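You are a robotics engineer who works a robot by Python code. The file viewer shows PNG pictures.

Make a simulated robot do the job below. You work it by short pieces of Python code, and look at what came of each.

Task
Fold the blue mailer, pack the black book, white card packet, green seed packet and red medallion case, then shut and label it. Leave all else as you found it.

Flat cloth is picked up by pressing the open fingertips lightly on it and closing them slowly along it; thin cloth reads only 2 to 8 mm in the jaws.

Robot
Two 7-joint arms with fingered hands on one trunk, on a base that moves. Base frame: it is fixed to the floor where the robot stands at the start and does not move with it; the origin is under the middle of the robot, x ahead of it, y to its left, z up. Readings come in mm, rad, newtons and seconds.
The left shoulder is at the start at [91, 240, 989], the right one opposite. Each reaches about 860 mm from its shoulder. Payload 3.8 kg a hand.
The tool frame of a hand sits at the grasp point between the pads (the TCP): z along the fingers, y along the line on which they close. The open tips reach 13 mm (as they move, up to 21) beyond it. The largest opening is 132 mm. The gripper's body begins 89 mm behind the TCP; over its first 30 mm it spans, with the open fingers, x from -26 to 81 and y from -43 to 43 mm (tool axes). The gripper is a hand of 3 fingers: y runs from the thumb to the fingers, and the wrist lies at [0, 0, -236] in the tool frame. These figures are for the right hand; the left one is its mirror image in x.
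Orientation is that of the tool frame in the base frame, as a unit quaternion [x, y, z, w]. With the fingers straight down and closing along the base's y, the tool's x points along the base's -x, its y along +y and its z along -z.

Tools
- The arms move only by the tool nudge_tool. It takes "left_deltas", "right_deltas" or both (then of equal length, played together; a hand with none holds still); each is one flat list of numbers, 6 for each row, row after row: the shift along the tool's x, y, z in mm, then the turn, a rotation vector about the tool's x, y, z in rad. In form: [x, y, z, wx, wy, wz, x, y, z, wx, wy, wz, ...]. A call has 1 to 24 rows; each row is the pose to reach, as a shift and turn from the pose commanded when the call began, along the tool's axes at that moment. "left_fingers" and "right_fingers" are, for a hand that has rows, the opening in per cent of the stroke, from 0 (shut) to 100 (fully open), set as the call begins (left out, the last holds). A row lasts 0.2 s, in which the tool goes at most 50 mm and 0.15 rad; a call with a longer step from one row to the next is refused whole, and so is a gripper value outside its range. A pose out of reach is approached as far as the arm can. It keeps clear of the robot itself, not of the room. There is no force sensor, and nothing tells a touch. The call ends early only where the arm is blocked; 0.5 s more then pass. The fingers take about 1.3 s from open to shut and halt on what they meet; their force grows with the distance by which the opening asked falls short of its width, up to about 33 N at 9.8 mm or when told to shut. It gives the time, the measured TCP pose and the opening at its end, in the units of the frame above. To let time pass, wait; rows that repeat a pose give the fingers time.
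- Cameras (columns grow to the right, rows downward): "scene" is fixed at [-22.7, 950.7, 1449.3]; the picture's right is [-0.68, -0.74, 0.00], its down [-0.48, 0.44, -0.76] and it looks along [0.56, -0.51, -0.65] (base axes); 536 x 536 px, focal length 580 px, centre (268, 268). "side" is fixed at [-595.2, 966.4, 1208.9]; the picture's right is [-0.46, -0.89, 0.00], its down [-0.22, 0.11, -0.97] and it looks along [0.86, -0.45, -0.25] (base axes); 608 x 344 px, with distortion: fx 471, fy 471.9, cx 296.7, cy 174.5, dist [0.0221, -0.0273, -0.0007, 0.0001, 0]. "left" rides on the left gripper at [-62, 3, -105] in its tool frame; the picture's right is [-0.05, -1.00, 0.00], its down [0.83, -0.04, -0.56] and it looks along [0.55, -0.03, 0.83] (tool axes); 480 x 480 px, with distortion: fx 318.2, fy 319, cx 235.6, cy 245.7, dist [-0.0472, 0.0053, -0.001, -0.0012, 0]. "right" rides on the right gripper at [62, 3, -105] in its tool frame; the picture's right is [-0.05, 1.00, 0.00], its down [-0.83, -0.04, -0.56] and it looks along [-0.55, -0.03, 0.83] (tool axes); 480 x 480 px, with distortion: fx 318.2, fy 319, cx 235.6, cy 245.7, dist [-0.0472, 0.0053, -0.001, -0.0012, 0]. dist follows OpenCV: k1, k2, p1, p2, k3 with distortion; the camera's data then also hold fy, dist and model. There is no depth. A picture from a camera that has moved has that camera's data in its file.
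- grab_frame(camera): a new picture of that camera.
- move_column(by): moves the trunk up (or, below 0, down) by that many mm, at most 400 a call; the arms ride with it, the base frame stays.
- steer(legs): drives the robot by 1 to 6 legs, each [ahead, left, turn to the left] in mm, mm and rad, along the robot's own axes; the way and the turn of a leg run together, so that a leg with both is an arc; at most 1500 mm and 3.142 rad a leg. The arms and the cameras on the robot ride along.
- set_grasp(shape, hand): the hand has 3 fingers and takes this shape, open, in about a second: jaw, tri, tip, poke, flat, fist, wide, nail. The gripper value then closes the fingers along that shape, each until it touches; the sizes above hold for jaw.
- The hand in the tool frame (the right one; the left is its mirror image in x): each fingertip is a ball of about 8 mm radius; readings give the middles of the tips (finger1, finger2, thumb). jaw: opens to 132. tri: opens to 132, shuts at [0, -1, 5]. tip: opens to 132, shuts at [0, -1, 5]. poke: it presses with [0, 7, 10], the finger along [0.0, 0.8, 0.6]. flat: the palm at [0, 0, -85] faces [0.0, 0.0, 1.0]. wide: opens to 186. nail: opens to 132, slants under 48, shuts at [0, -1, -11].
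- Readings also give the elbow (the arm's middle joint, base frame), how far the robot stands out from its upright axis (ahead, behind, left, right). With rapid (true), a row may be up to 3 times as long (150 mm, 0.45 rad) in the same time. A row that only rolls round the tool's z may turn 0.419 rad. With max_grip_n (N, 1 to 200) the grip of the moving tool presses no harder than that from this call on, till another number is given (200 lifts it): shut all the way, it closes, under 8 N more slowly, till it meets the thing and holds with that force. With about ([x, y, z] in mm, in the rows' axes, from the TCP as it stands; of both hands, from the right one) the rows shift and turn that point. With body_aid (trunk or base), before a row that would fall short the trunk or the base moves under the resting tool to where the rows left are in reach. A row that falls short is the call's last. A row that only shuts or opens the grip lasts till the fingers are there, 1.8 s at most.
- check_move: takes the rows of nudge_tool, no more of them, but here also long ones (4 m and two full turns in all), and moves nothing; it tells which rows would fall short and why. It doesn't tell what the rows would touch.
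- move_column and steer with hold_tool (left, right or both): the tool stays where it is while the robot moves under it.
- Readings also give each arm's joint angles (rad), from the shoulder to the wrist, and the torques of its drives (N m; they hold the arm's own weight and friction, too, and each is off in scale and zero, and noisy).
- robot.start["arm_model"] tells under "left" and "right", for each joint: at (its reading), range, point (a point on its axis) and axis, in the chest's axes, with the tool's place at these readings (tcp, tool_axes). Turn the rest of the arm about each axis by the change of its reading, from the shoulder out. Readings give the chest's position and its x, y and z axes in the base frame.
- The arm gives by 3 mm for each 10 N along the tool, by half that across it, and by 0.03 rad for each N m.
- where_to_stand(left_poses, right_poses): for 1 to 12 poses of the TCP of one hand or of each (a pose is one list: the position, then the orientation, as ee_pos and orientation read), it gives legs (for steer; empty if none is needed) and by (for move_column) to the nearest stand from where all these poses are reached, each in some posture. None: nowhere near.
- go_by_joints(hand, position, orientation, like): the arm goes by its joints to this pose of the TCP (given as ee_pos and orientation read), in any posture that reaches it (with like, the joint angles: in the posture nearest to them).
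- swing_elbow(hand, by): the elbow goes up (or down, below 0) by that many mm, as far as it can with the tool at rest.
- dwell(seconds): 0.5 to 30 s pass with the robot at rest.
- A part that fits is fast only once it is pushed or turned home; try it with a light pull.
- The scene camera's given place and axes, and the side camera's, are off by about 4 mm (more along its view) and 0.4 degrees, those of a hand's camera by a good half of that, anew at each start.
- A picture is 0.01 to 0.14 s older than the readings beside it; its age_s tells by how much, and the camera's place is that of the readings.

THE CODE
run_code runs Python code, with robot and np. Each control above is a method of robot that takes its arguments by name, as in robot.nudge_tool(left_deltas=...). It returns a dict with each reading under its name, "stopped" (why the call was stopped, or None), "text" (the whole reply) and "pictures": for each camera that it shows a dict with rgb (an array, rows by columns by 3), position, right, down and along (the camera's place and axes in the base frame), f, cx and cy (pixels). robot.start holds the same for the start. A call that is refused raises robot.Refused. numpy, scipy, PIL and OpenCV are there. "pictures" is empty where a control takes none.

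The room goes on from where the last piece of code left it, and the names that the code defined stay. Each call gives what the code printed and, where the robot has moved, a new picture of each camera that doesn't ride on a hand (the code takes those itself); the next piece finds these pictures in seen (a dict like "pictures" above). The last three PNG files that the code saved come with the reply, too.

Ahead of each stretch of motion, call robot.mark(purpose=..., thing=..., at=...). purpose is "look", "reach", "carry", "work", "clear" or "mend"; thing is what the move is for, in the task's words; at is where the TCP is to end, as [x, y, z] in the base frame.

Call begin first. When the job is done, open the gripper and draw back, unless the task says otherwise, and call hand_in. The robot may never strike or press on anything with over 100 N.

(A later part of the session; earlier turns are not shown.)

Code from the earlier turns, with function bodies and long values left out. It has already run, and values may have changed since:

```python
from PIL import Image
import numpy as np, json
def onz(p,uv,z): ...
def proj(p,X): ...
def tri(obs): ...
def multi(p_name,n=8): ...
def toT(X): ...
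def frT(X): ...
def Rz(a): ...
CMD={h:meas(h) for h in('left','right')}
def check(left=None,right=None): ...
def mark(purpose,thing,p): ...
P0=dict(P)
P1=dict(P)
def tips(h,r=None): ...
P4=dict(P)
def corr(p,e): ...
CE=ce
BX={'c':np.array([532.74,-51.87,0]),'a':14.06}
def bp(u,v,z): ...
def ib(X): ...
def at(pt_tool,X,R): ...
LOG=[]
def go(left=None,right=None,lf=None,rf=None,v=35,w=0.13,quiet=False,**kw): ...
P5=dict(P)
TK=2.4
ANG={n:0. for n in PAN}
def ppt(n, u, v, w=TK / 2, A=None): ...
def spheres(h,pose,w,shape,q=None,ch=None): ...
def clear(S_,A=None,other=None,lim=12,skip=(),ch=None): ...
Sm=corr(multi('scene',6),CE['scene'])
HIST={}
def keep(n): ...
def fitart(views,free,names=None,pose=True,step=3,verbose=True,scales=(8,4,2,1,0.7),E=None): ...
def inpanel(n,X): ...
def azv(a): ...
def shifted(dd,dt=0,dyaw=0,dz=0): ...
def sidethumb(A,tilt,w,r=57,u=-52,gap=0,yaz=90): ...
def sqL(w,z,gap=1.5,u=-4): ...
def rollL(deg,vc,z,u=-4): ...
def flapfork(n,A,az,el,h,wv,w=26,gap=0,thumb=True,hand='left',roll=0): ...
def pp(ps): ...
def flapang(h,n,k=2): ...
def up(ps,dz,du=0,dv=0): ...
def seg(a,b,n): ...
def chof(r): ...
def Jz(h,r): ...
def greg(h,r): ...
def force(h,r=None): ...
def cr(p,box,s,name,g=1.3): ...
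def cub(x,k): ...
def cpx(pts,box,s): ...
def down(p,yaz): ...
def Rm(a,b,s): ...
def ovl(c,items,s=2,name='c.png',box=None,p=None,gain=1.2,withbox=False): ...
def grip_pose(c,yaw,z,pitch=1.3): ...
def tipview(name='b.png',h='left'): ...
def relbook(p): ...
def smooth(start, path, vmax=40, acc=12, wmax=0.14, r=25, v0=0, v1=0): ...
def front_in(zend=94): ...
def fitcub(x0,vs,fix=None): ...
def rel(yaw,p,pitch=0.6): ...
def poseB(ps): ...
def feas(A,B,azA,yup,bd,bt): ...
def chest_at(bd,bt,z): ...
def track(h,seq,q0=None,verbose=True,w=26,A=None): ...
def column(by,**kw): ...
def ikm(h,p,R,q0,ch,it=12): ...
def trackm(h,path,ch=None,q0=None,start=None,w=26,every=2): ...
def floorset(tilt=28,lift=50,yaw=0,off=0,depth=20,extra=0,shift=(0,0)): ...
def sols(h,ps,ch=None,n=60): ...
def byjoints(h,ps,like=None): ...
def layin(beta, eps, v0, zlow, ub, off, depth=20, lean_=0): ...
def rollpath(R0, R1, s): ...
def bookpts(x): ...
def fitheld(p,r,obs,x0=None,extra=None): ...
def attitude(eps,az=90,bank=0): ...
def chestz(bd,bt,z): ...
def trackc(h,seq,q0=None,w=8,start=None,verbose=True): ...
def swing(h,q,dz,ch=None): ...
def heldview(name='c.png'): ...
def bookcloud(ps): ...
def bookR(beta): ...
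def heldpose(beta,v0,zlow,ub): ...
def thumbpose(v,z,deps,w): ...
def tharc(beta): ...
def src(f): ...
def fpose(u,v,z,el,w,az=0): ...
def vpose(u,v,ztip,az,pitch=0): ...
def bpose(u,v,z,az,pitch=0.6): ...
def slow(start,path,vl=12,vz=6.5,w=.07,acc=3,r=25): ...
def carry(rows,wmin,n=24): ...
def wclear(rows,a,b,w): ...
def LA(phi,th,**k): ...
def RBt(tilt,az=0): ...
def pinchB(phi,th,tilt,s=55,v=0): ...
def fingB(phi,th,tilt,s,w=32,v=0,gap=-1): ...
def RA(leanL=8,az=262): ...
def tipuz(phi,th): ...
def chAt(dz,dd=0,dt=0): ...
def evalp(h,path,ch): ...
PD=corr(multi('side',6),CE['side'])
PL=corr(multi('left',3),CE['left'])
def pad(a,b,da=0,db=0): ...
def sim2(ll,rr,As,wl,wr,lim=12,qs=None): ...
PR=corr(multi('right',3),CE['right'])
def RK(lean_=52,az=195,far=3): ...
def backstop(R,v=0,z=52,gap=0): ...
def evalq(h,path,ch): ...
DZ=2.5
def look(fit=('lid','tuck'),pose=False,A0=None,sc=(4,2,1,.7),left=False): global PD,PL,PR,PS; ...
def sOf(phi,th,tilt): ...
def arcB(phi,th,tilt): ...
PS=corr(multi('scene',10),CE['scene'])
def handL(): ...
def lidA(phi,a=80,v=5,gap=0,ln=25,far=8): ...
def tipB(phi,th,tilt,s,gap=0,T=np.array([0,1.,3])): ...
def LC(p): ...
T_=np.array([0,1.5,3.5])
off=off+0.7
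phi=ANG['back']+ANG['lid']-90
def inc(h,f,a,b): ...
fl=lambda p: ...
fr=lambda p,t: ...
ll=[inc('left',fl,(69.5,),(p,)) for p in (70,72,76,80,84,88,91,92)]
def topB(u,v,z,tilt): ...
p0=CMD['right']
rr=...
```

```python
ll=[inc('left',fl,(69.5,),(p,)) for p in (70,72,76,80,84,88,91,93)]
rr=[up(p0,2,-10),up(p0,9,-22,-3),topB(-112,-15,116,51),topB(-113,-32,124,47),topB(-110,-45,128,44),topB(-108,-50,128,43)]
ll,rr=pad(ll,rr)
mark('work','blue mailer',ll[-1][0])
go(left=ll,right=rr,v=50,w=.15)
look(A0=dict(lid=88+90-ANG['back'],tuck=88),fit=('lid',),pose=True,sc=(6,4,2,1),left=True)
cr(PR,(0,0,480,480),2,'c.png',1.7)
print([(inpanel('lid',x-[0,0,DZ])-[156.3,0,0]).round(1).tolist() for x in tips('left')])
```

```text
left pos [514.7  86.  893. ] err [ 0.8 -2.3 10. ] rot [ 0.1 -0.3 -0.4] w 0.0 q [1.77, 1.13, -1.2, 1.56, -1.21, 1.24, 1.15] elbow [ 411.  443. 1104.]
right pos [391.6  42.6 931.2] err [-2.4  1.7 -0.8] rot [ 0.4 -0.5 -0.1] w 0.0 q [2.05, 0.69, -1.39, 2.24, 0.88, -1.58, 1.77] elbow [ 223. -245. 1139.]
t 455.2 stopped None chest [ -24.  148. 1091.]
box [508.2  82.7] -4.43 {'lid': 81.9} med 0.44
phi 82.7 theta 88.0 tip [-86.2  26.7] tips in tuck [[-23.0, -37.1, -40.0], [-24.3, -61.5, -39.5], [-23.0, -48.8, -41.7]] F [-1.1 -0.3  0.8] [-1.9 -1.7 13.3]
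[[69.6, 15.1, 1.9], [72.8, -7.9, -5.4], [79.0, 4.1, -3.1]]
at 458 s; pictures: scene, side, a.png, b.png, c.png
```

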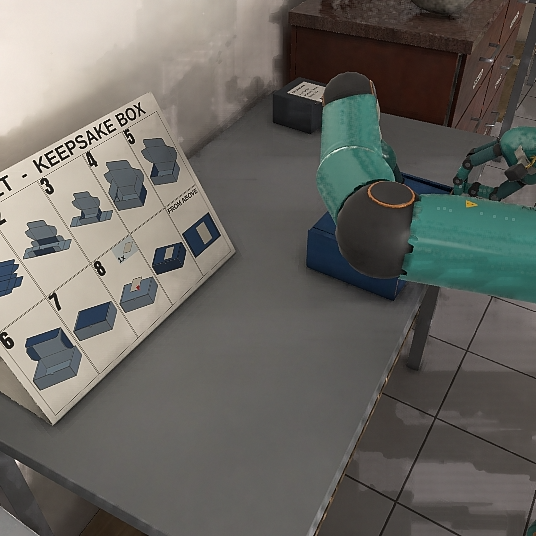

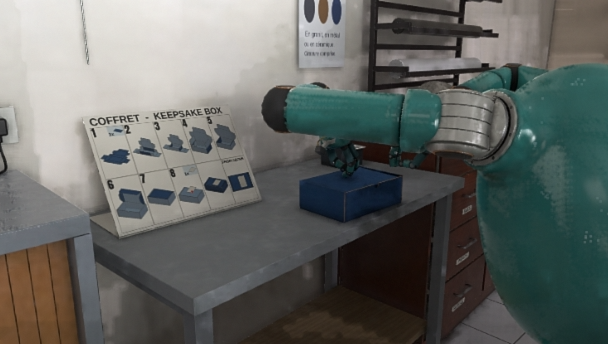

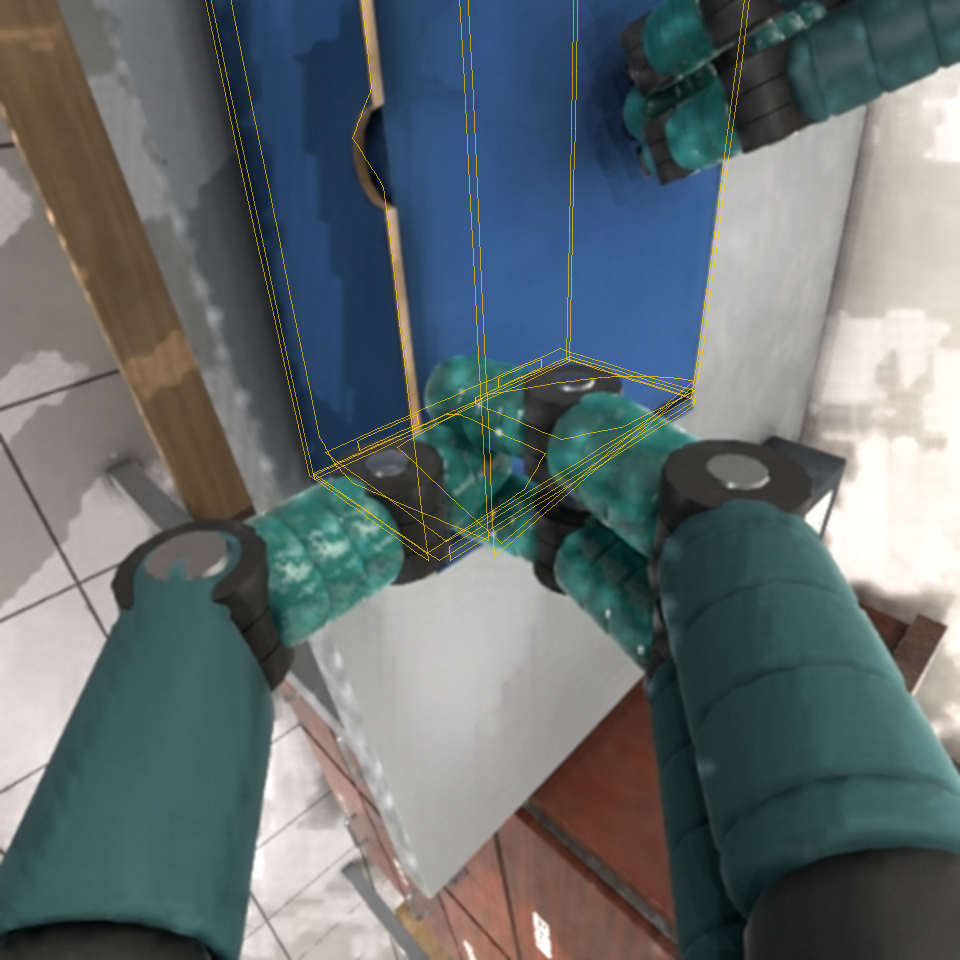

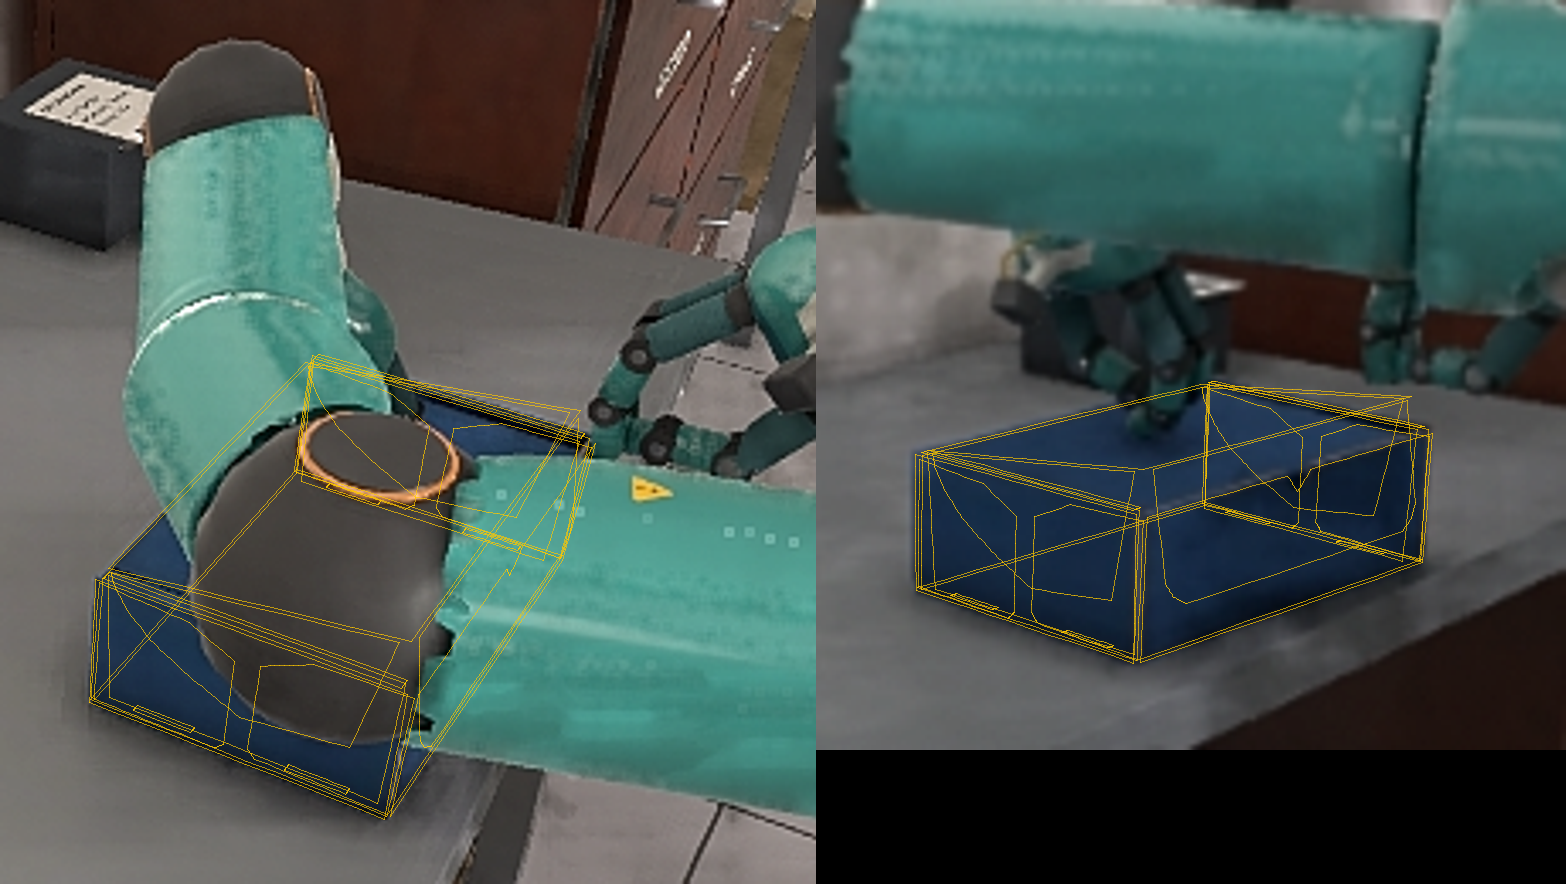

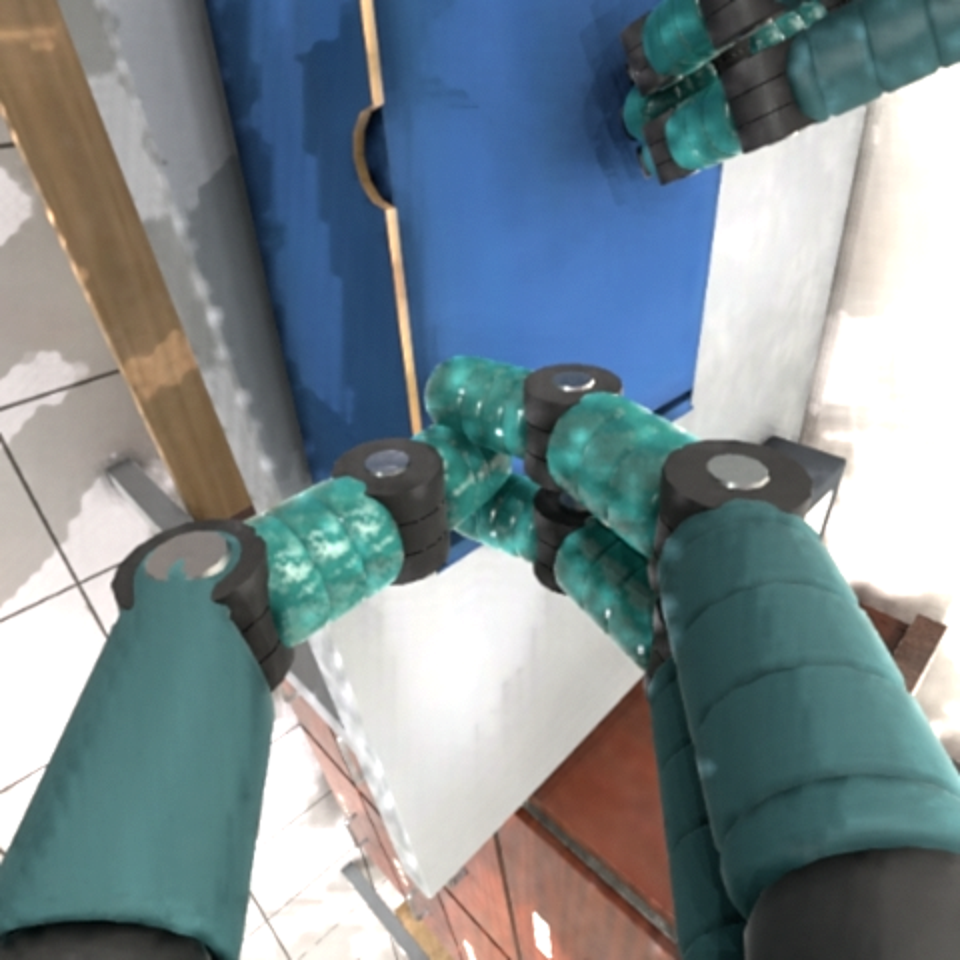

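```python
WL=(bp(10,235,165),RK(10,185,0))
ll=smooth(CMD['left'],[up(CMD['left'],40,0,6),WL],vmax=42,acc=11,r=25)
mark('clear','blue mailer',WL[0])
go(left=ll,v=50,w=.15)
ANG.update(lid=89,tuck=90)
look(fit=None,left=True)
cr(PR,(100,0,400,300),3.2,'c.png',1.7)
```

```text
left pos [539.9 312.5 969. ] err [ 3.6 -3.8  4. ] rot [ 0.4 -0.2 -0.4] w 0.0 q [1.78, 1.61, -1.13, 1.71, -1.24, 1.55, 0.91] elbow [ 337.  567. 1164.]
right pos [394.1  41.9 931.8] err [ 0.1  1.  -0.2] rot [ 0.5 -0.2 -0. ] w 0.0 q [2.05, 0.69, -1.39, 2.24, 0.88, -1.58, 1.77] elbow [ 223. -245. 1139.]
t 460.3 stopped None chest [ -22.  146. 1091.]
phi 89.8 theta 90.0 tip [-76.2   6.6] tips in tuck [[-48.8, -37.6, -32.1], [-50.0, -62.0, -31.4], [-49.0, -49.3, -33.8]] F [-0.3 -0.1  0.1] [-0.6 -0.9  0.3]
at 463 s; pictures: scene, side, a.png, b.png, c.png
```

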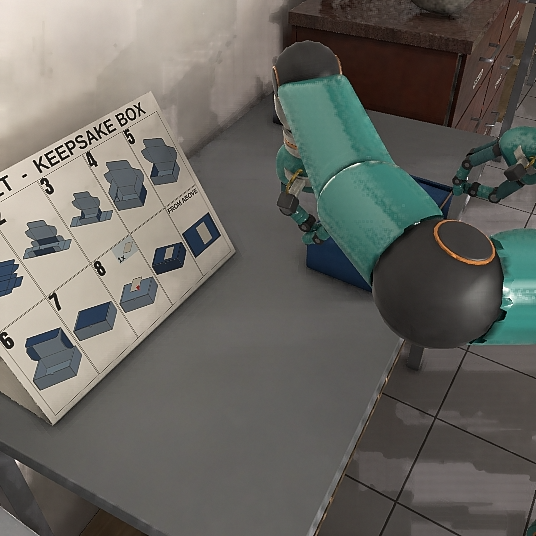

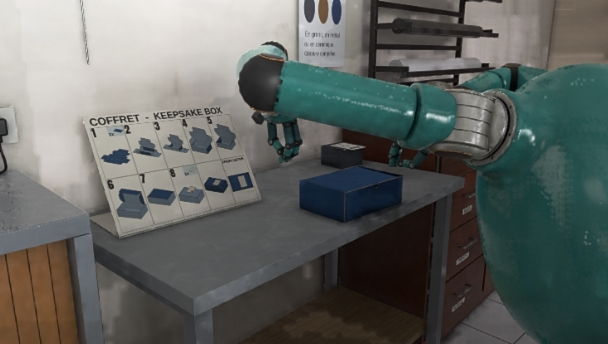

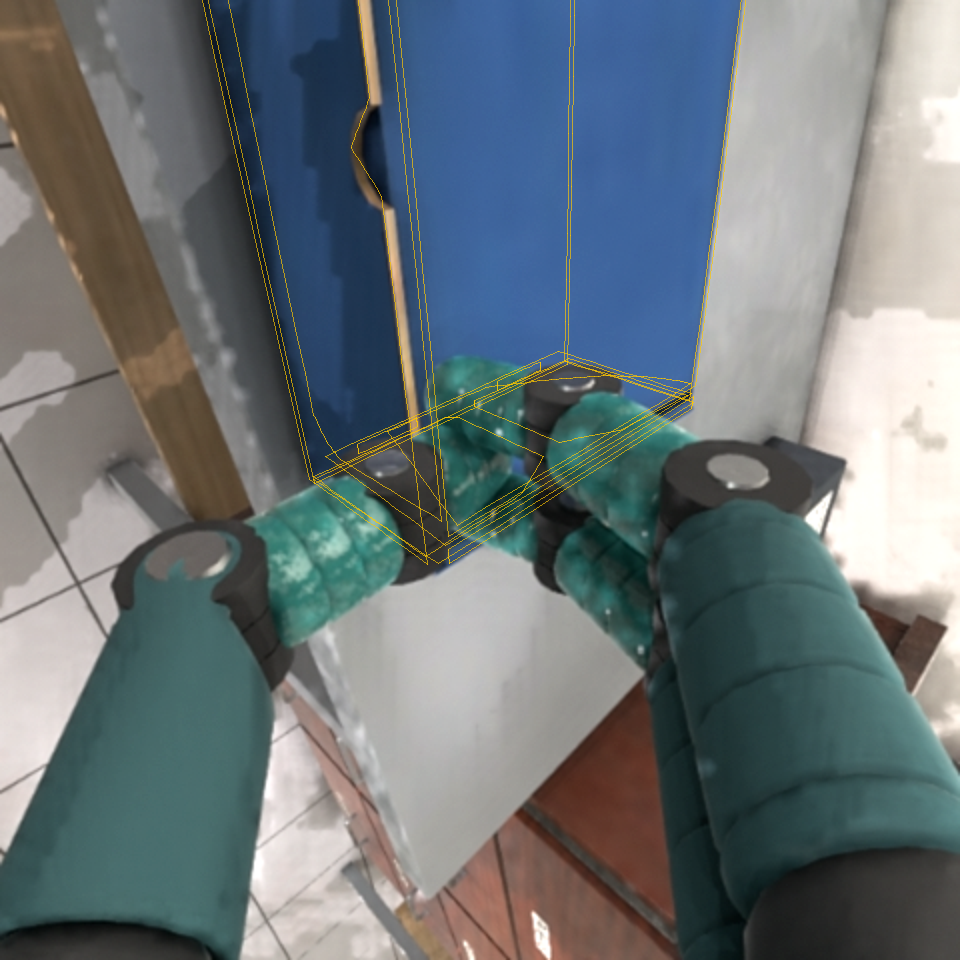

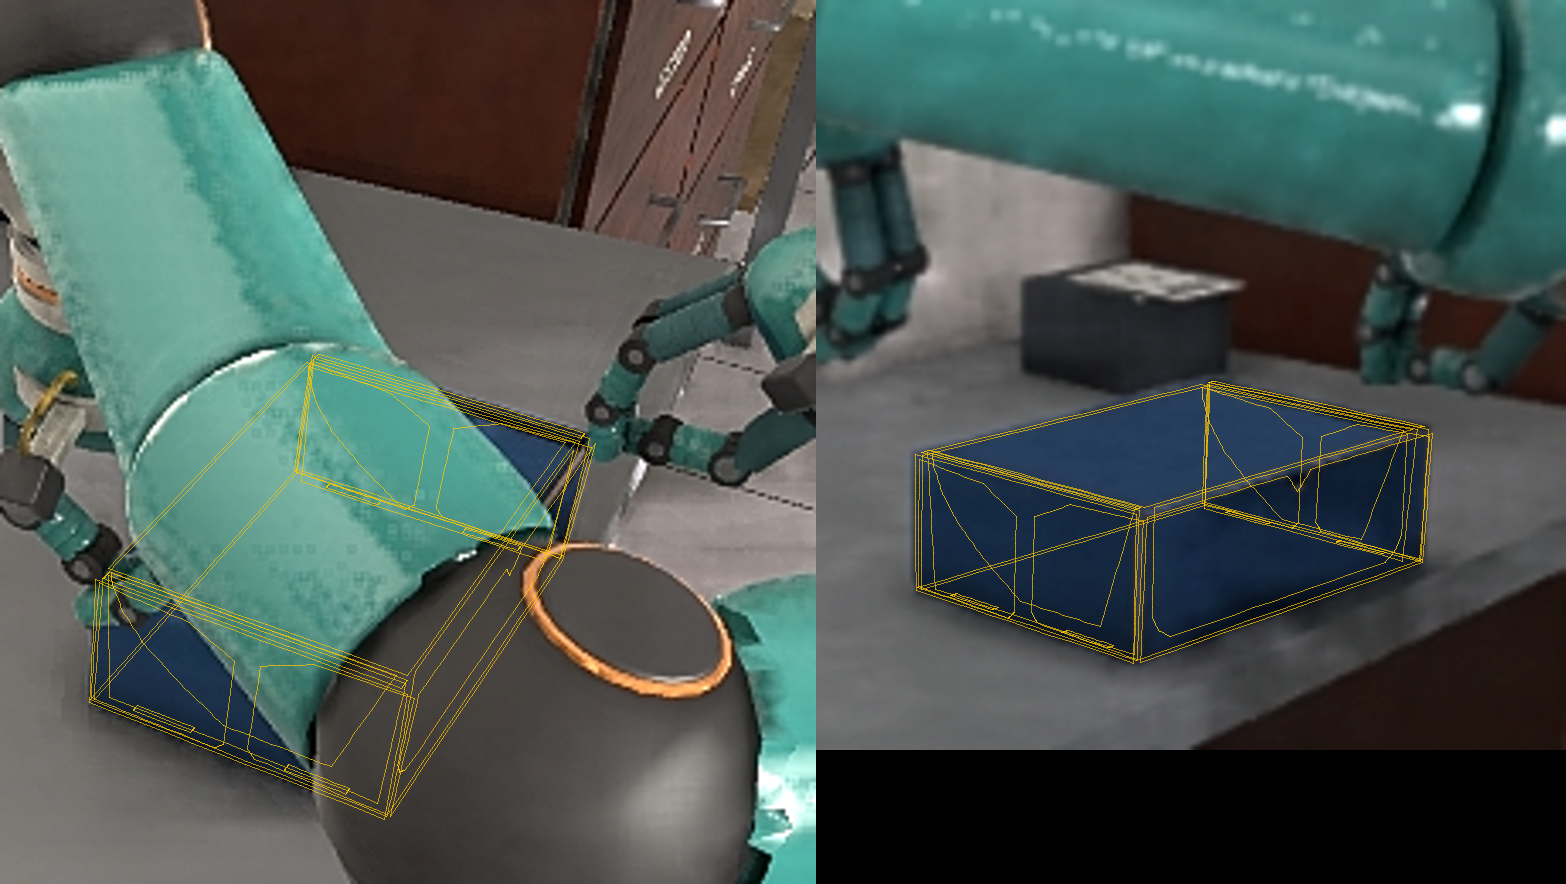

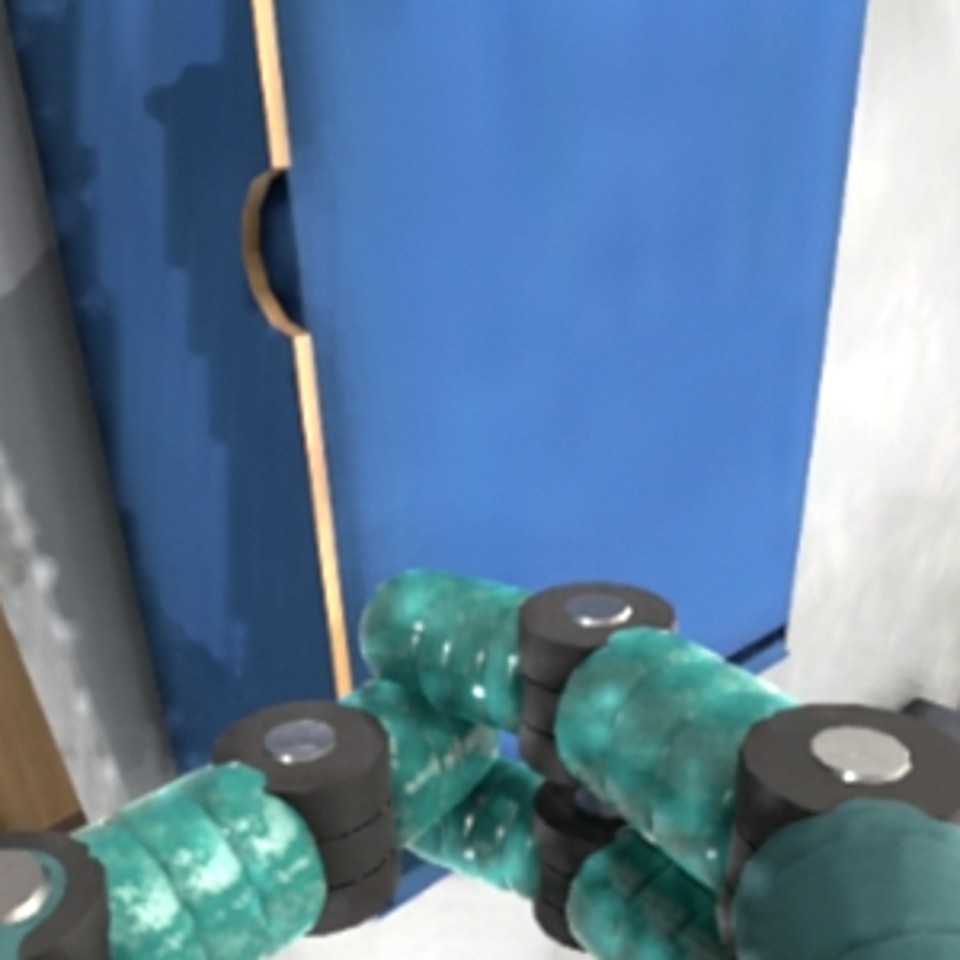

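```python
print([list(r['pictures']) for r,_ in LOG[-5:]]); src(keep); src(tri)
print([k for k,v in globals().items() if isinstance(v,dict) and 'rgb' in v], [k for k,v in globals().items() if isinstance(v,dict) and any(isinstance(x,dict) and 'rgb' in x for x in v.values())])
PD=corr(multi('side',12),CE['side']); cr(PD,(310,130,380,175),14,'a.png',1.4)
cr(PL,(0,0,480,480),2,'b.png',1.1)
```

```text
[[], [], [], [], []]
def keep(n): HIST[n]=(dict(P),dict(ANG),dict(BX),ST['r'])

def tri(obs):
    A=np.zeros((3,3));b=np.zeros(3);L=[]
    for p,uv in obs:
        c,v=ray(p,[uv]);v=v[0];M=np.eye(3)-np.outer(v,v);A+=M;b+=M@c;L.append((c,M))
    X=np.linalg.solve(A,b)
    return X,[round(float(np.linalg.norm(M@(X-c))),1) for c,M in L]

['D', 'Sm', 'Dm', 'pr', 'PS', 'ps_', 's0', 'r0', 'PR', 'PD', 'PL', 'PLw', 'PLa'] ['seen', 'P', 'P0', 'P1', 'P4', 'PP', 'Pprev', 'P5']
at 466 s; pictures: a.png, b.png
```

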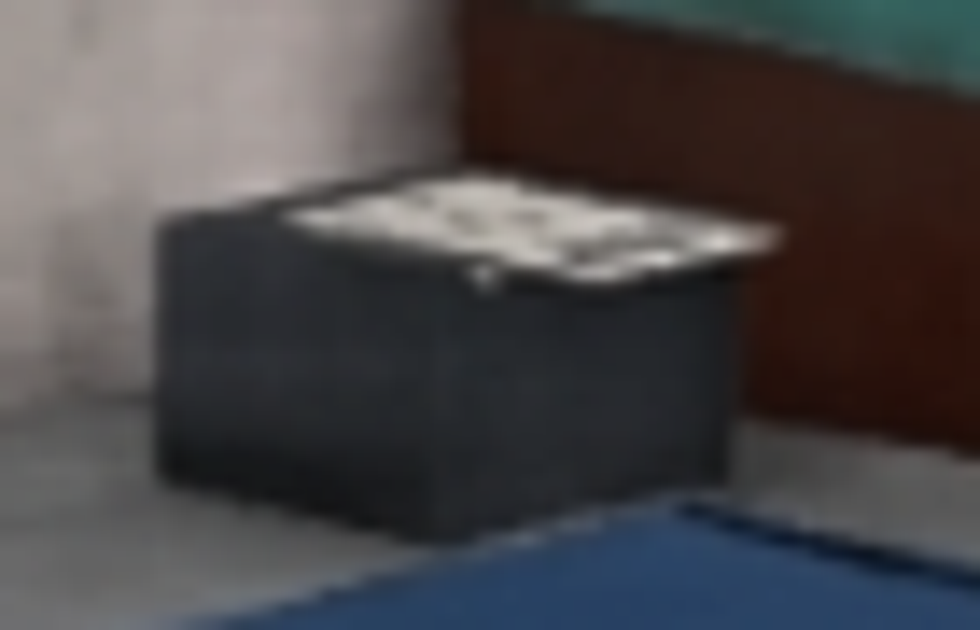

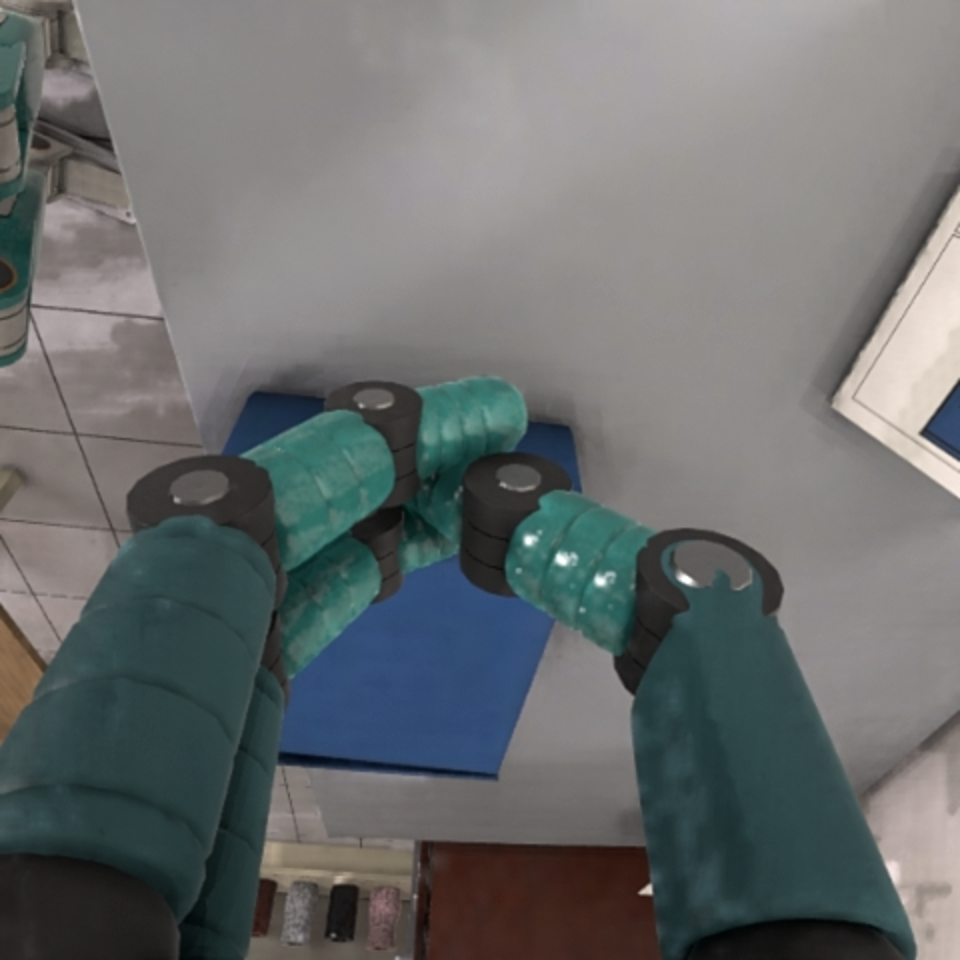

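```python
cands={'Sm':Sm,'P0':P0['scene'],'P1':P1['scene'],'P4':P4['scene'],'P5':P5['scene']}
im=Image.new('RGB',(1500,600))
for j,(k,p) in enumerate(cands.items()):
    a=cr(p,(265,65,365,140),3,'c.png',1.2); im.paste(a,(300*j,0)); print(k,p['rgb'].shape,np.round(p['position'],1))
im.crop((0,0,1500,225)).save('a.png')
cr(Sm,(265,70,355,140),14,'b.png',1.2); print(np.round(PS['position'],1))
```

```text
Sm (536, 536, 3) [ -19.8  948.2 1445.3]
P0 (536, 536, 3) [ -22.7  950.7 1449.3]
P1 (536, 536, 3) [ -22.7  950.7 1449.3]
P4 (536, 536, 3) [ -22.7  950.7 1449.3]
P5 (536, 536, 3) [ -19.8  948.2 1445.3]
[ -19.8  948.2 1445.3]
at 466 s; pictures: c.png, a.png, b.png
```

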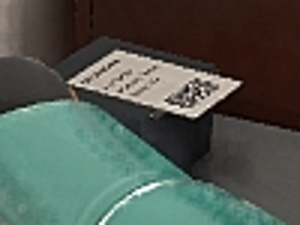

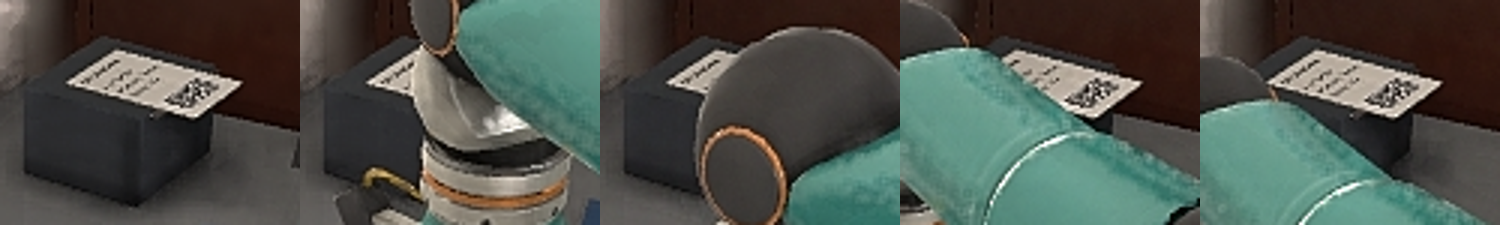

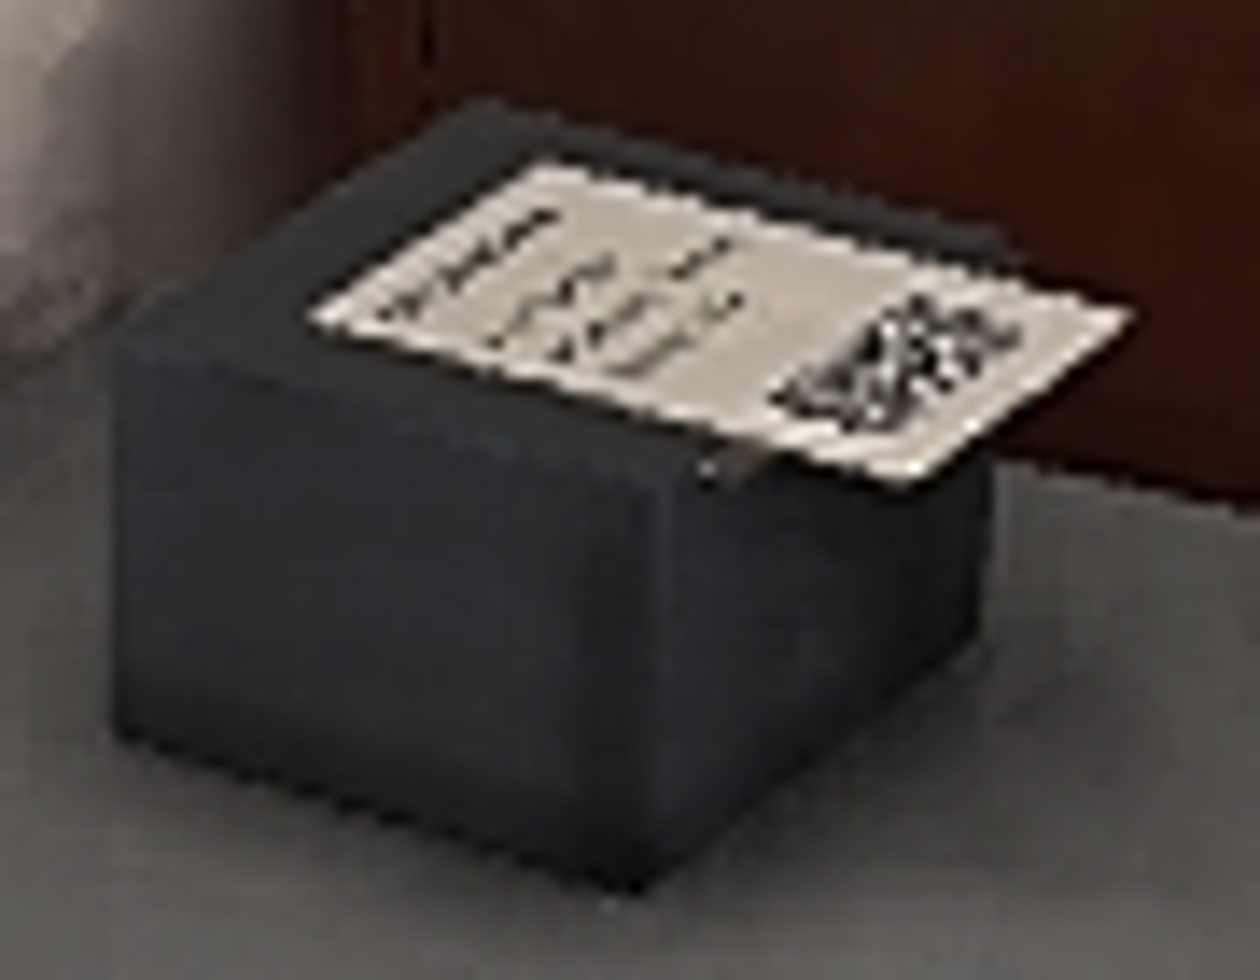

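```python
Ssc=lambda p:np.array(p)/14+[265,70]-.5; Ssd=lambda p:np.array(p)/14+[310,130]-.5
lab_sc=[(303,320),(545,160),(1140,315),(915,485)]; lab_sd=[(280,218),(480,175),(790,233),(610,287)]
for a,b in zip(lab_sc,lab_sd): X,e=tri([(Sm,Ssc(a)),(PD,Ssd(b))]); print(toT(X).round(1),e)
blk_b=toT(onz(Sm,Ssc([(110,737),(640,898),(980,640)]),800)); print('block bottom',blk_b.round(1))
for z in (866,870,874,878):
    t_=toT(onz(Sm,Ssc([(110,338),(660,478),(1003,235),(485,95)]),z)); L_=toT(onz(Sm,Ssc(lab_sc),z))
    print(z,'top',t_[:,:2].round().tolist(),'label',L_[:,:2].round().tolist(),[np.linalg.norm(L_[i]-L_[i-1]).round(1) for i in range(4)])
```

```text
[ 868.  -266.5  875.5] [0.5, 0.5]
[ 858.2 -341.7  877.7] [1.3, 1.3]
[ 742.3 -324.8  879.3] [0.3, 0.3]
[ 755.5 -262.7  872.1] [0.5, 0.5]
block bottom [[ 896.3 -251.2  800. ]
 [ 790.9 -240.5  800. ]
 [ 777.8 -355.5  800. ]]
866 top [[903.0, -263.0], [798.0, -257.0], [786.0, -373.0], [891.0, -386.0]] label [[877.0, -285.0], [870.0, -365.0], [753.0, -353.0], [760.0, -274.0]] [np.float64(117.6), np.float64(80.0), np.float64(117.5), np.float64(79.1)]
870 top [[899.0, -255.0], [795.0, -249.0], [783.0, -364.0], [887.0, -377.0]] label [[873.0, -277.0], [866.0, -356.0], [750.0, -344.0], [757.0, -266.0]] [np.float64(116.8), np.float64(79.4), np.float64(116.7), np.float64(78.5)]
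874 top [[895.0, -247.0], [791.0, -241.0], [779.0, -355.0], [883.0, -368.0]] label [[869.0, -269.0], [862.0, -347.0], [746.0, -336.0], [754.0, -258.0]] [np.float64(115.9), np.float64(78.9), np.float64(115.8), np.float64(78.0)]
878 top [[891.0, -239.0], [788.0, -233.0], [776.0, -346.0], [879.0, -359.0]] label [[865.0, -261.0], [858.0, -338.0], [743.0, -327.0], [751.0, -250.0]] [np.float64(115.1), np.float64(78.3), np.float64(115.0), np.float64(77.5)]
at 466 s; pictures: none, as the robot has not moved
```

```python
PS=corr(multi('scene',12),CE['scene']); cr(PS,(100,190,245,320),7,'a.png',1.1)
cr(PS,(175,205,230,262),17,'b.png',1.3)
for k in ('P0','P1','P4','P5','PP','Pprev'): print(k,list(globals()[k]))
print(list(HIST))
```

```text
P0 ['scene', 'side', 'left', 'right']
P1 ['scene', 'side', 'left', 'right']
P4 ['scene', 'side', 'left', 'right']
P5 ['scene', 'side', 'left', 'right']
PP ['scene', 'side', 'left', 'right']
Pprev ['scene', 'side', 'left', 'right']
['tip26', 'tip21', 'lid21', 'front120', 'front76', 'front138', 'front90', 'fearLmax', 'jam', 'free', 'preA', 'preB', 'B124', 'B131', 'Bdone', 'bearR131', 'preFR', 'fearR128', 'preSR', 'SR80', 'SR106', 'SR160', 'SRstuck', 'SRclosed', 'SRlocked', 'bearL126', 'fearL135', 'SL80', 'SL106', 'SL154', 'SLstuck', 'SLlocked', 'Fa', 'pinch0']
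at 470 s; pictures: a.png, b.png
```

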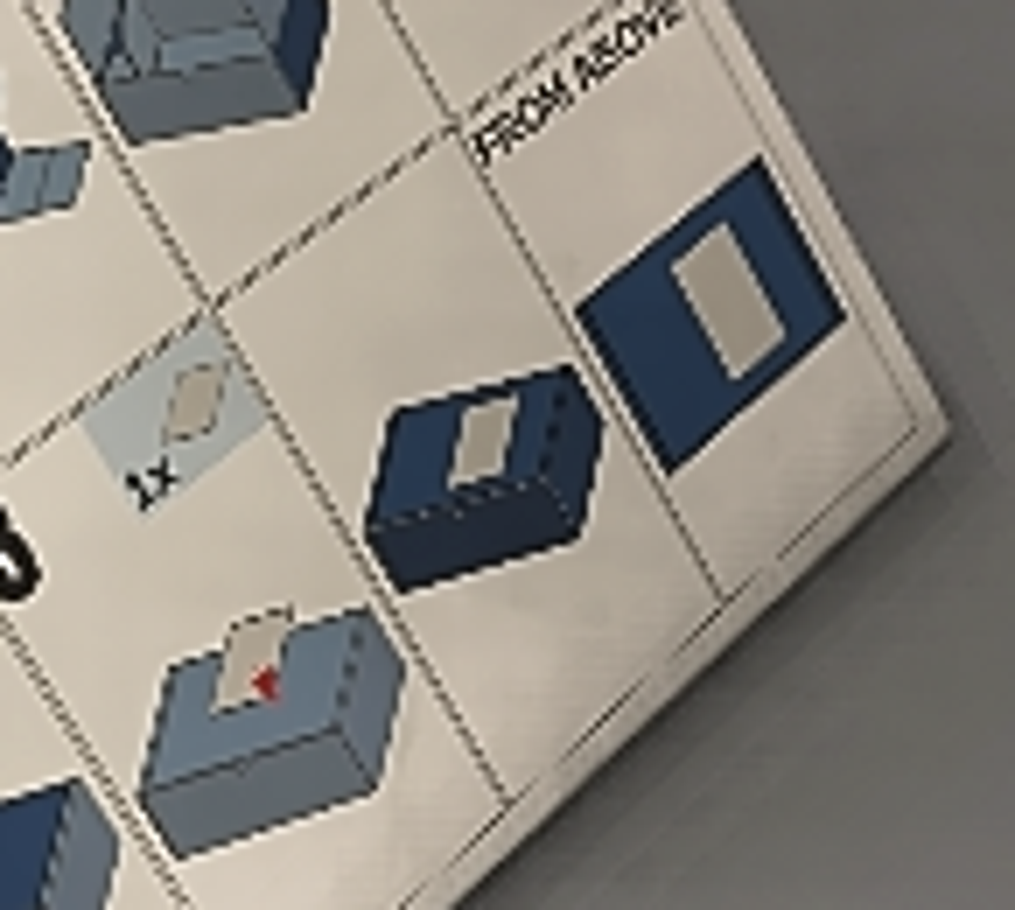

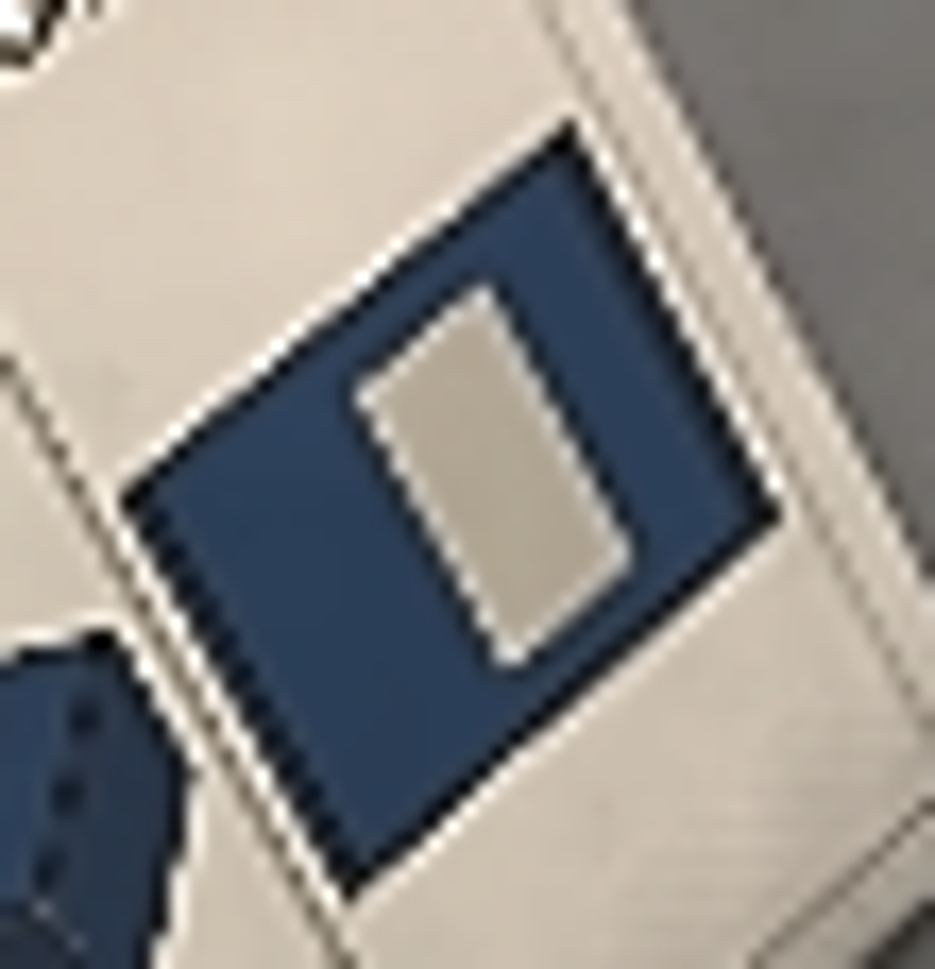

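```python
import cv2
Q=np.array([[113,497],[573,112],[790,516],[350,908]],np.float32); Lq=np.array([[347,392],[487,275],[641,560],[507,680]],np.float32)
Wb,Hb=246,164
H=cv2.getPerspectiveTransform(Q,np.array([[0,0],[Wb,0],[Wb,Hb],[0,Hb]],np.float32)); Lr=cv2.perspectiveTransform(Lq[None],H)[0]; print(Lr.round(1),Lr.mean(0)-[Wb/2,Hb/2])
# rectified lower row of the board
Qs=(Q/17+[175,205]-.5).astype(np.float32); s=2.0
H2=cv2.getPerspectiveTransform(Qs,(np.array([[0,0],[Wb,0],[Wb,Hb],[0,Hb]],np.float32)+[560,170]).astype(np.float32)*np.float32(1.7))
Image.fromarray(cv2.warpPerspective(np.clip(PS['rgb']*1.2,0,255).astype(np.uint8),H2,(1450,800),flags=cv2.INTER_CUBIC)).save('a.png')
# stored hand-camera views of the panel
X0=frT(np.array([[740,290,850.]])); best=[]
for k,(pp,*_) in HIST.items():
    for c in('left','right'):
        p=pp[c]; dv=X0[0]-np.array(p['position']); z=dv@np.array(p['along'])
        if z>50:
            uv=proj(p,X0)[0]
            if 30<uv[0]<450 and 30<uv[1]<450 and z/np.linalg.norm(dv)>.7: best.append((round(np.linalg.norm(dv)),k,c,uv.round().tolist()))
print(sorted(best))
```

```text
[[104.2  24.4]
 [179.8  24.7]
 [179.  139.4]
 [103.8 139.9]] [18.69441223  0.08734131]
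[]
at 470 s; pictures: a.png
```

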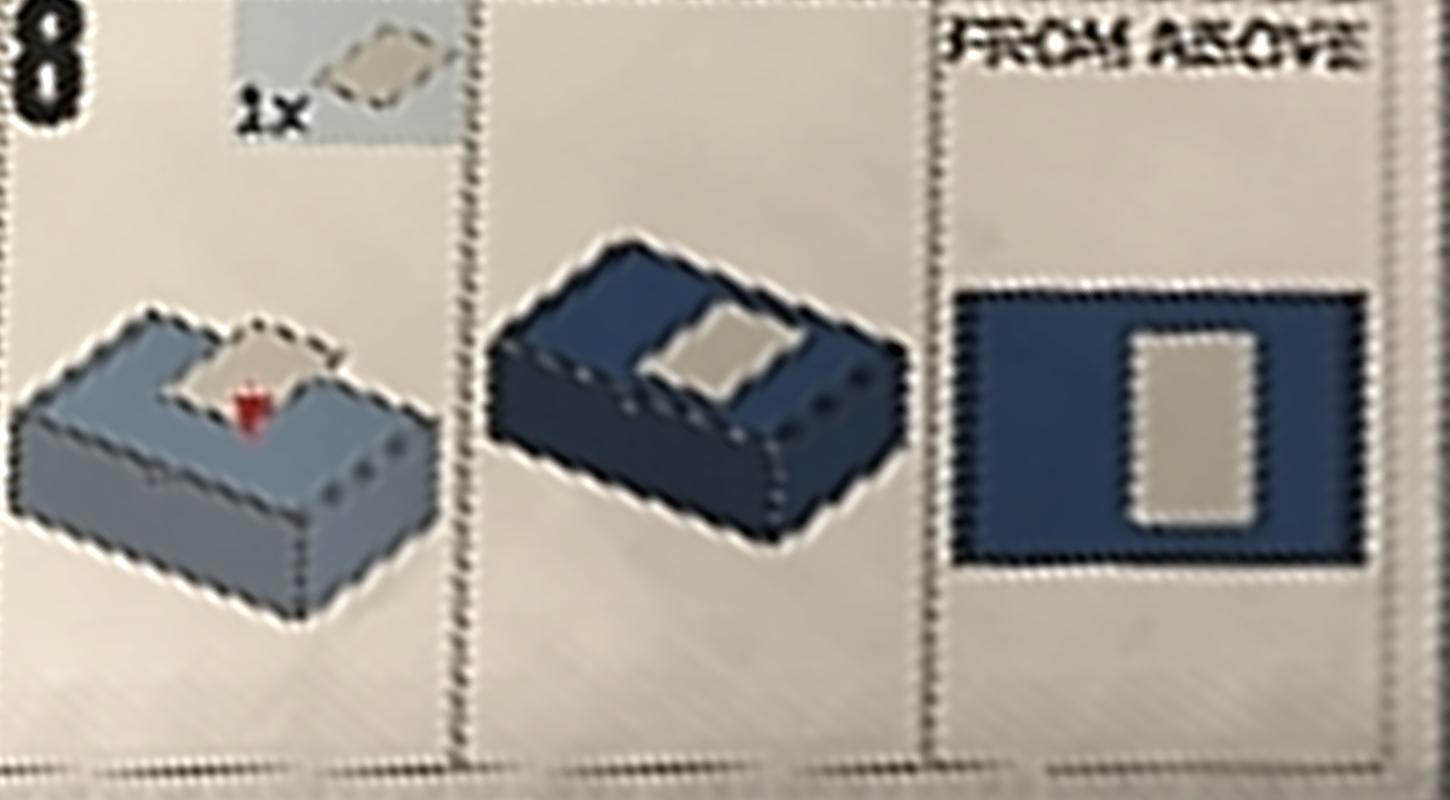

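```python
LB={'near':np.array([749.,-295.,875.]),'yaw':-5.7}
def RH(pitch,yaw): return Rz(yaw-BX['a'])@RBt(90-pitch)
def labpinch(ins=15,pitch=20,back=0,dz=0):
    return at([0,0,4.5],LB['near']+azv(LB['yaw'])*(ins-back)+[0,0,DZ+dz],RH(pitch,LB['yaw']))
ZL=78.7
def placeP(inc,pitch,dz=0,ins=15,v=-20,u=0):
    far=np.array([u+58.,v,ZL+dz]); L=116-ins; p=far+[-L*np.cos(np.radians(inc)),0,L*np.sin(np.radians(inc))]
    return at([0,0,4.5],bp(*p)+[0,0,DZ],RBt(90-pitch))
pathP=[(np.array([430,-130,950.]),RH(35,-5)),(np.array([620,-280,925.]),RH(22,-5.7)),labpinch(back=55,dz=6),labpinch()]
pathC=[labpinch(back=70,dz=15),(np.array([560,-190,960.]),RH(25,-5)),placeP(10,34,dz=45),placeP(11,36)]
for dy in (8,12,16,20,25):
    ch=shifted(0,0,dy); print(dy-20,'R',evalq('right',pathP,ch),evalq('right',pathP+pathC,ch))
for ps,w in ((labpinch(),30),(labpinch(),2),(placeP(11,36),2),(placeP(11,36),14)):
    X,r_,n=spheres('right',ps,w,'jaw'); X=X-[0,0,DZ]; print(clear((X,r_,n),ANG,lim=12,skip=('block',)))
```

```text
-12 R ('0.04 j4 E0 armtab 129', [1.8, 0.8, -1.6, 0.6, 0.5, -0.1, 1.4]) ('0.04 j4 E0 armtab 129', [1.8, 0.7, -1.4, 2.2, 0.5, -1.7, 1.7])
-8 R ('0.01 j4 E12 armtab 129', [1.7, 0.9, -1.5, 0.8, 0.4, -0.2, 1.4]) ('0.01 j4 E12 armtab 129', [1.8, 0.8, -1.4, 2.2, 0.5, -1.7, 1.8])
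-4 R ('0.01 j4 E34 armtab 126', [1.5, 1.0, -1.2, 0.9, 0.4, -0.3, 1.2]) ('0.01 j4 E34 armtab 126', [1.6, 0.8, -1.2, 2.3, 0.4, -1.8, 1.7])
0 R ('0.01 j4 E53 armtab 119', [1.2, 1.0, -0.5, 1.0, 0.5, -0.4, 0.6]) ('0.01 j4 E53 armtab 119', [1.4, 0.8, -1.0, 2.3, 0.3, -1.9, 1.5])
5 R ('0.01 j4 E68 armtab 104', [1.0, 1.0, -0.2, 1.1, 0.5, -0.5, 0.4]) ('0.01 j4 E68 armtab 104', [1.4, 0.9, -1.0, 2.4, 0.4, -2.0, 1.6])
[]
[]
['t1-front 5', 't2-lid 3', 't1-tuck 5']
['t1-front 2', 't2-lid -2', 't1-tuck 2']
at 470 s; pictures: none, as the robot has not moved
```

```python
P1_=(np.array([612,-281,922.]),RH(22,-5.7))
rr=smooth(CMD['right'],[(np.array([425,-115,948.]),RH(38,-5)),P1_],vmax=46,acc=13,wmax=.14,r=45); print(len(rr))
ll,rr=pad([CMD['left']],rr)
qs=sim2(ll,rr,ANG,0,25,lim=25)
check(right=rr);
```

```text
12
0 L E0 m0.47 j6 [] R E0 m0.26 j4 [] gap 233 upper wrist
1 L E0 m0.47 j6 [] R E0 m0.23 j4 [] gap 255 upper wrist
2 L E0 m0.47 j6 [] R E0 m0.20 j4 [] gap 286 f0 cam
3 L E0 m0.47 j6 [] R E0 m0.18 j4 [] gap 319 f0 cam
4 L E0 m0.47 j6 [] R E0 m0.21 j4 [] gap 348 f0 cam
5 L E0 m0.47 j6 [] R E0 m0.29 j4 [] gap 363 upper upper
6 L E0 m0.47 j6 [] R E0 m0.41 j4 [] gap 364 upper upper
7 L E0 m0.47 j6 [] R E0 m0.55 j4 [] gap 364 upper upper
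8 L E0 m0.47 j6 [] R E0 m0.70 j4 [] gap 364 upper upper
9 L E0 m0.47 j6 [] R E0 m0.84 j4 [] gap 364 upper upper
10 L E0 m0.47 j6 [] R E0 m0.94 j4 [] gap 364 upper upper
11 L E0 m0.47 j6 [] R E0 m1.00 j4 [] gap 364 upper upper
every row is in reach
right fingertips at the last pose, as now bent (base frame): [[670.0, -45.0, 921.0], [675.0, -69.0, 923.0], [670.0, -58.0, 921.0]]
at 472 s; pictures: scene, side
```

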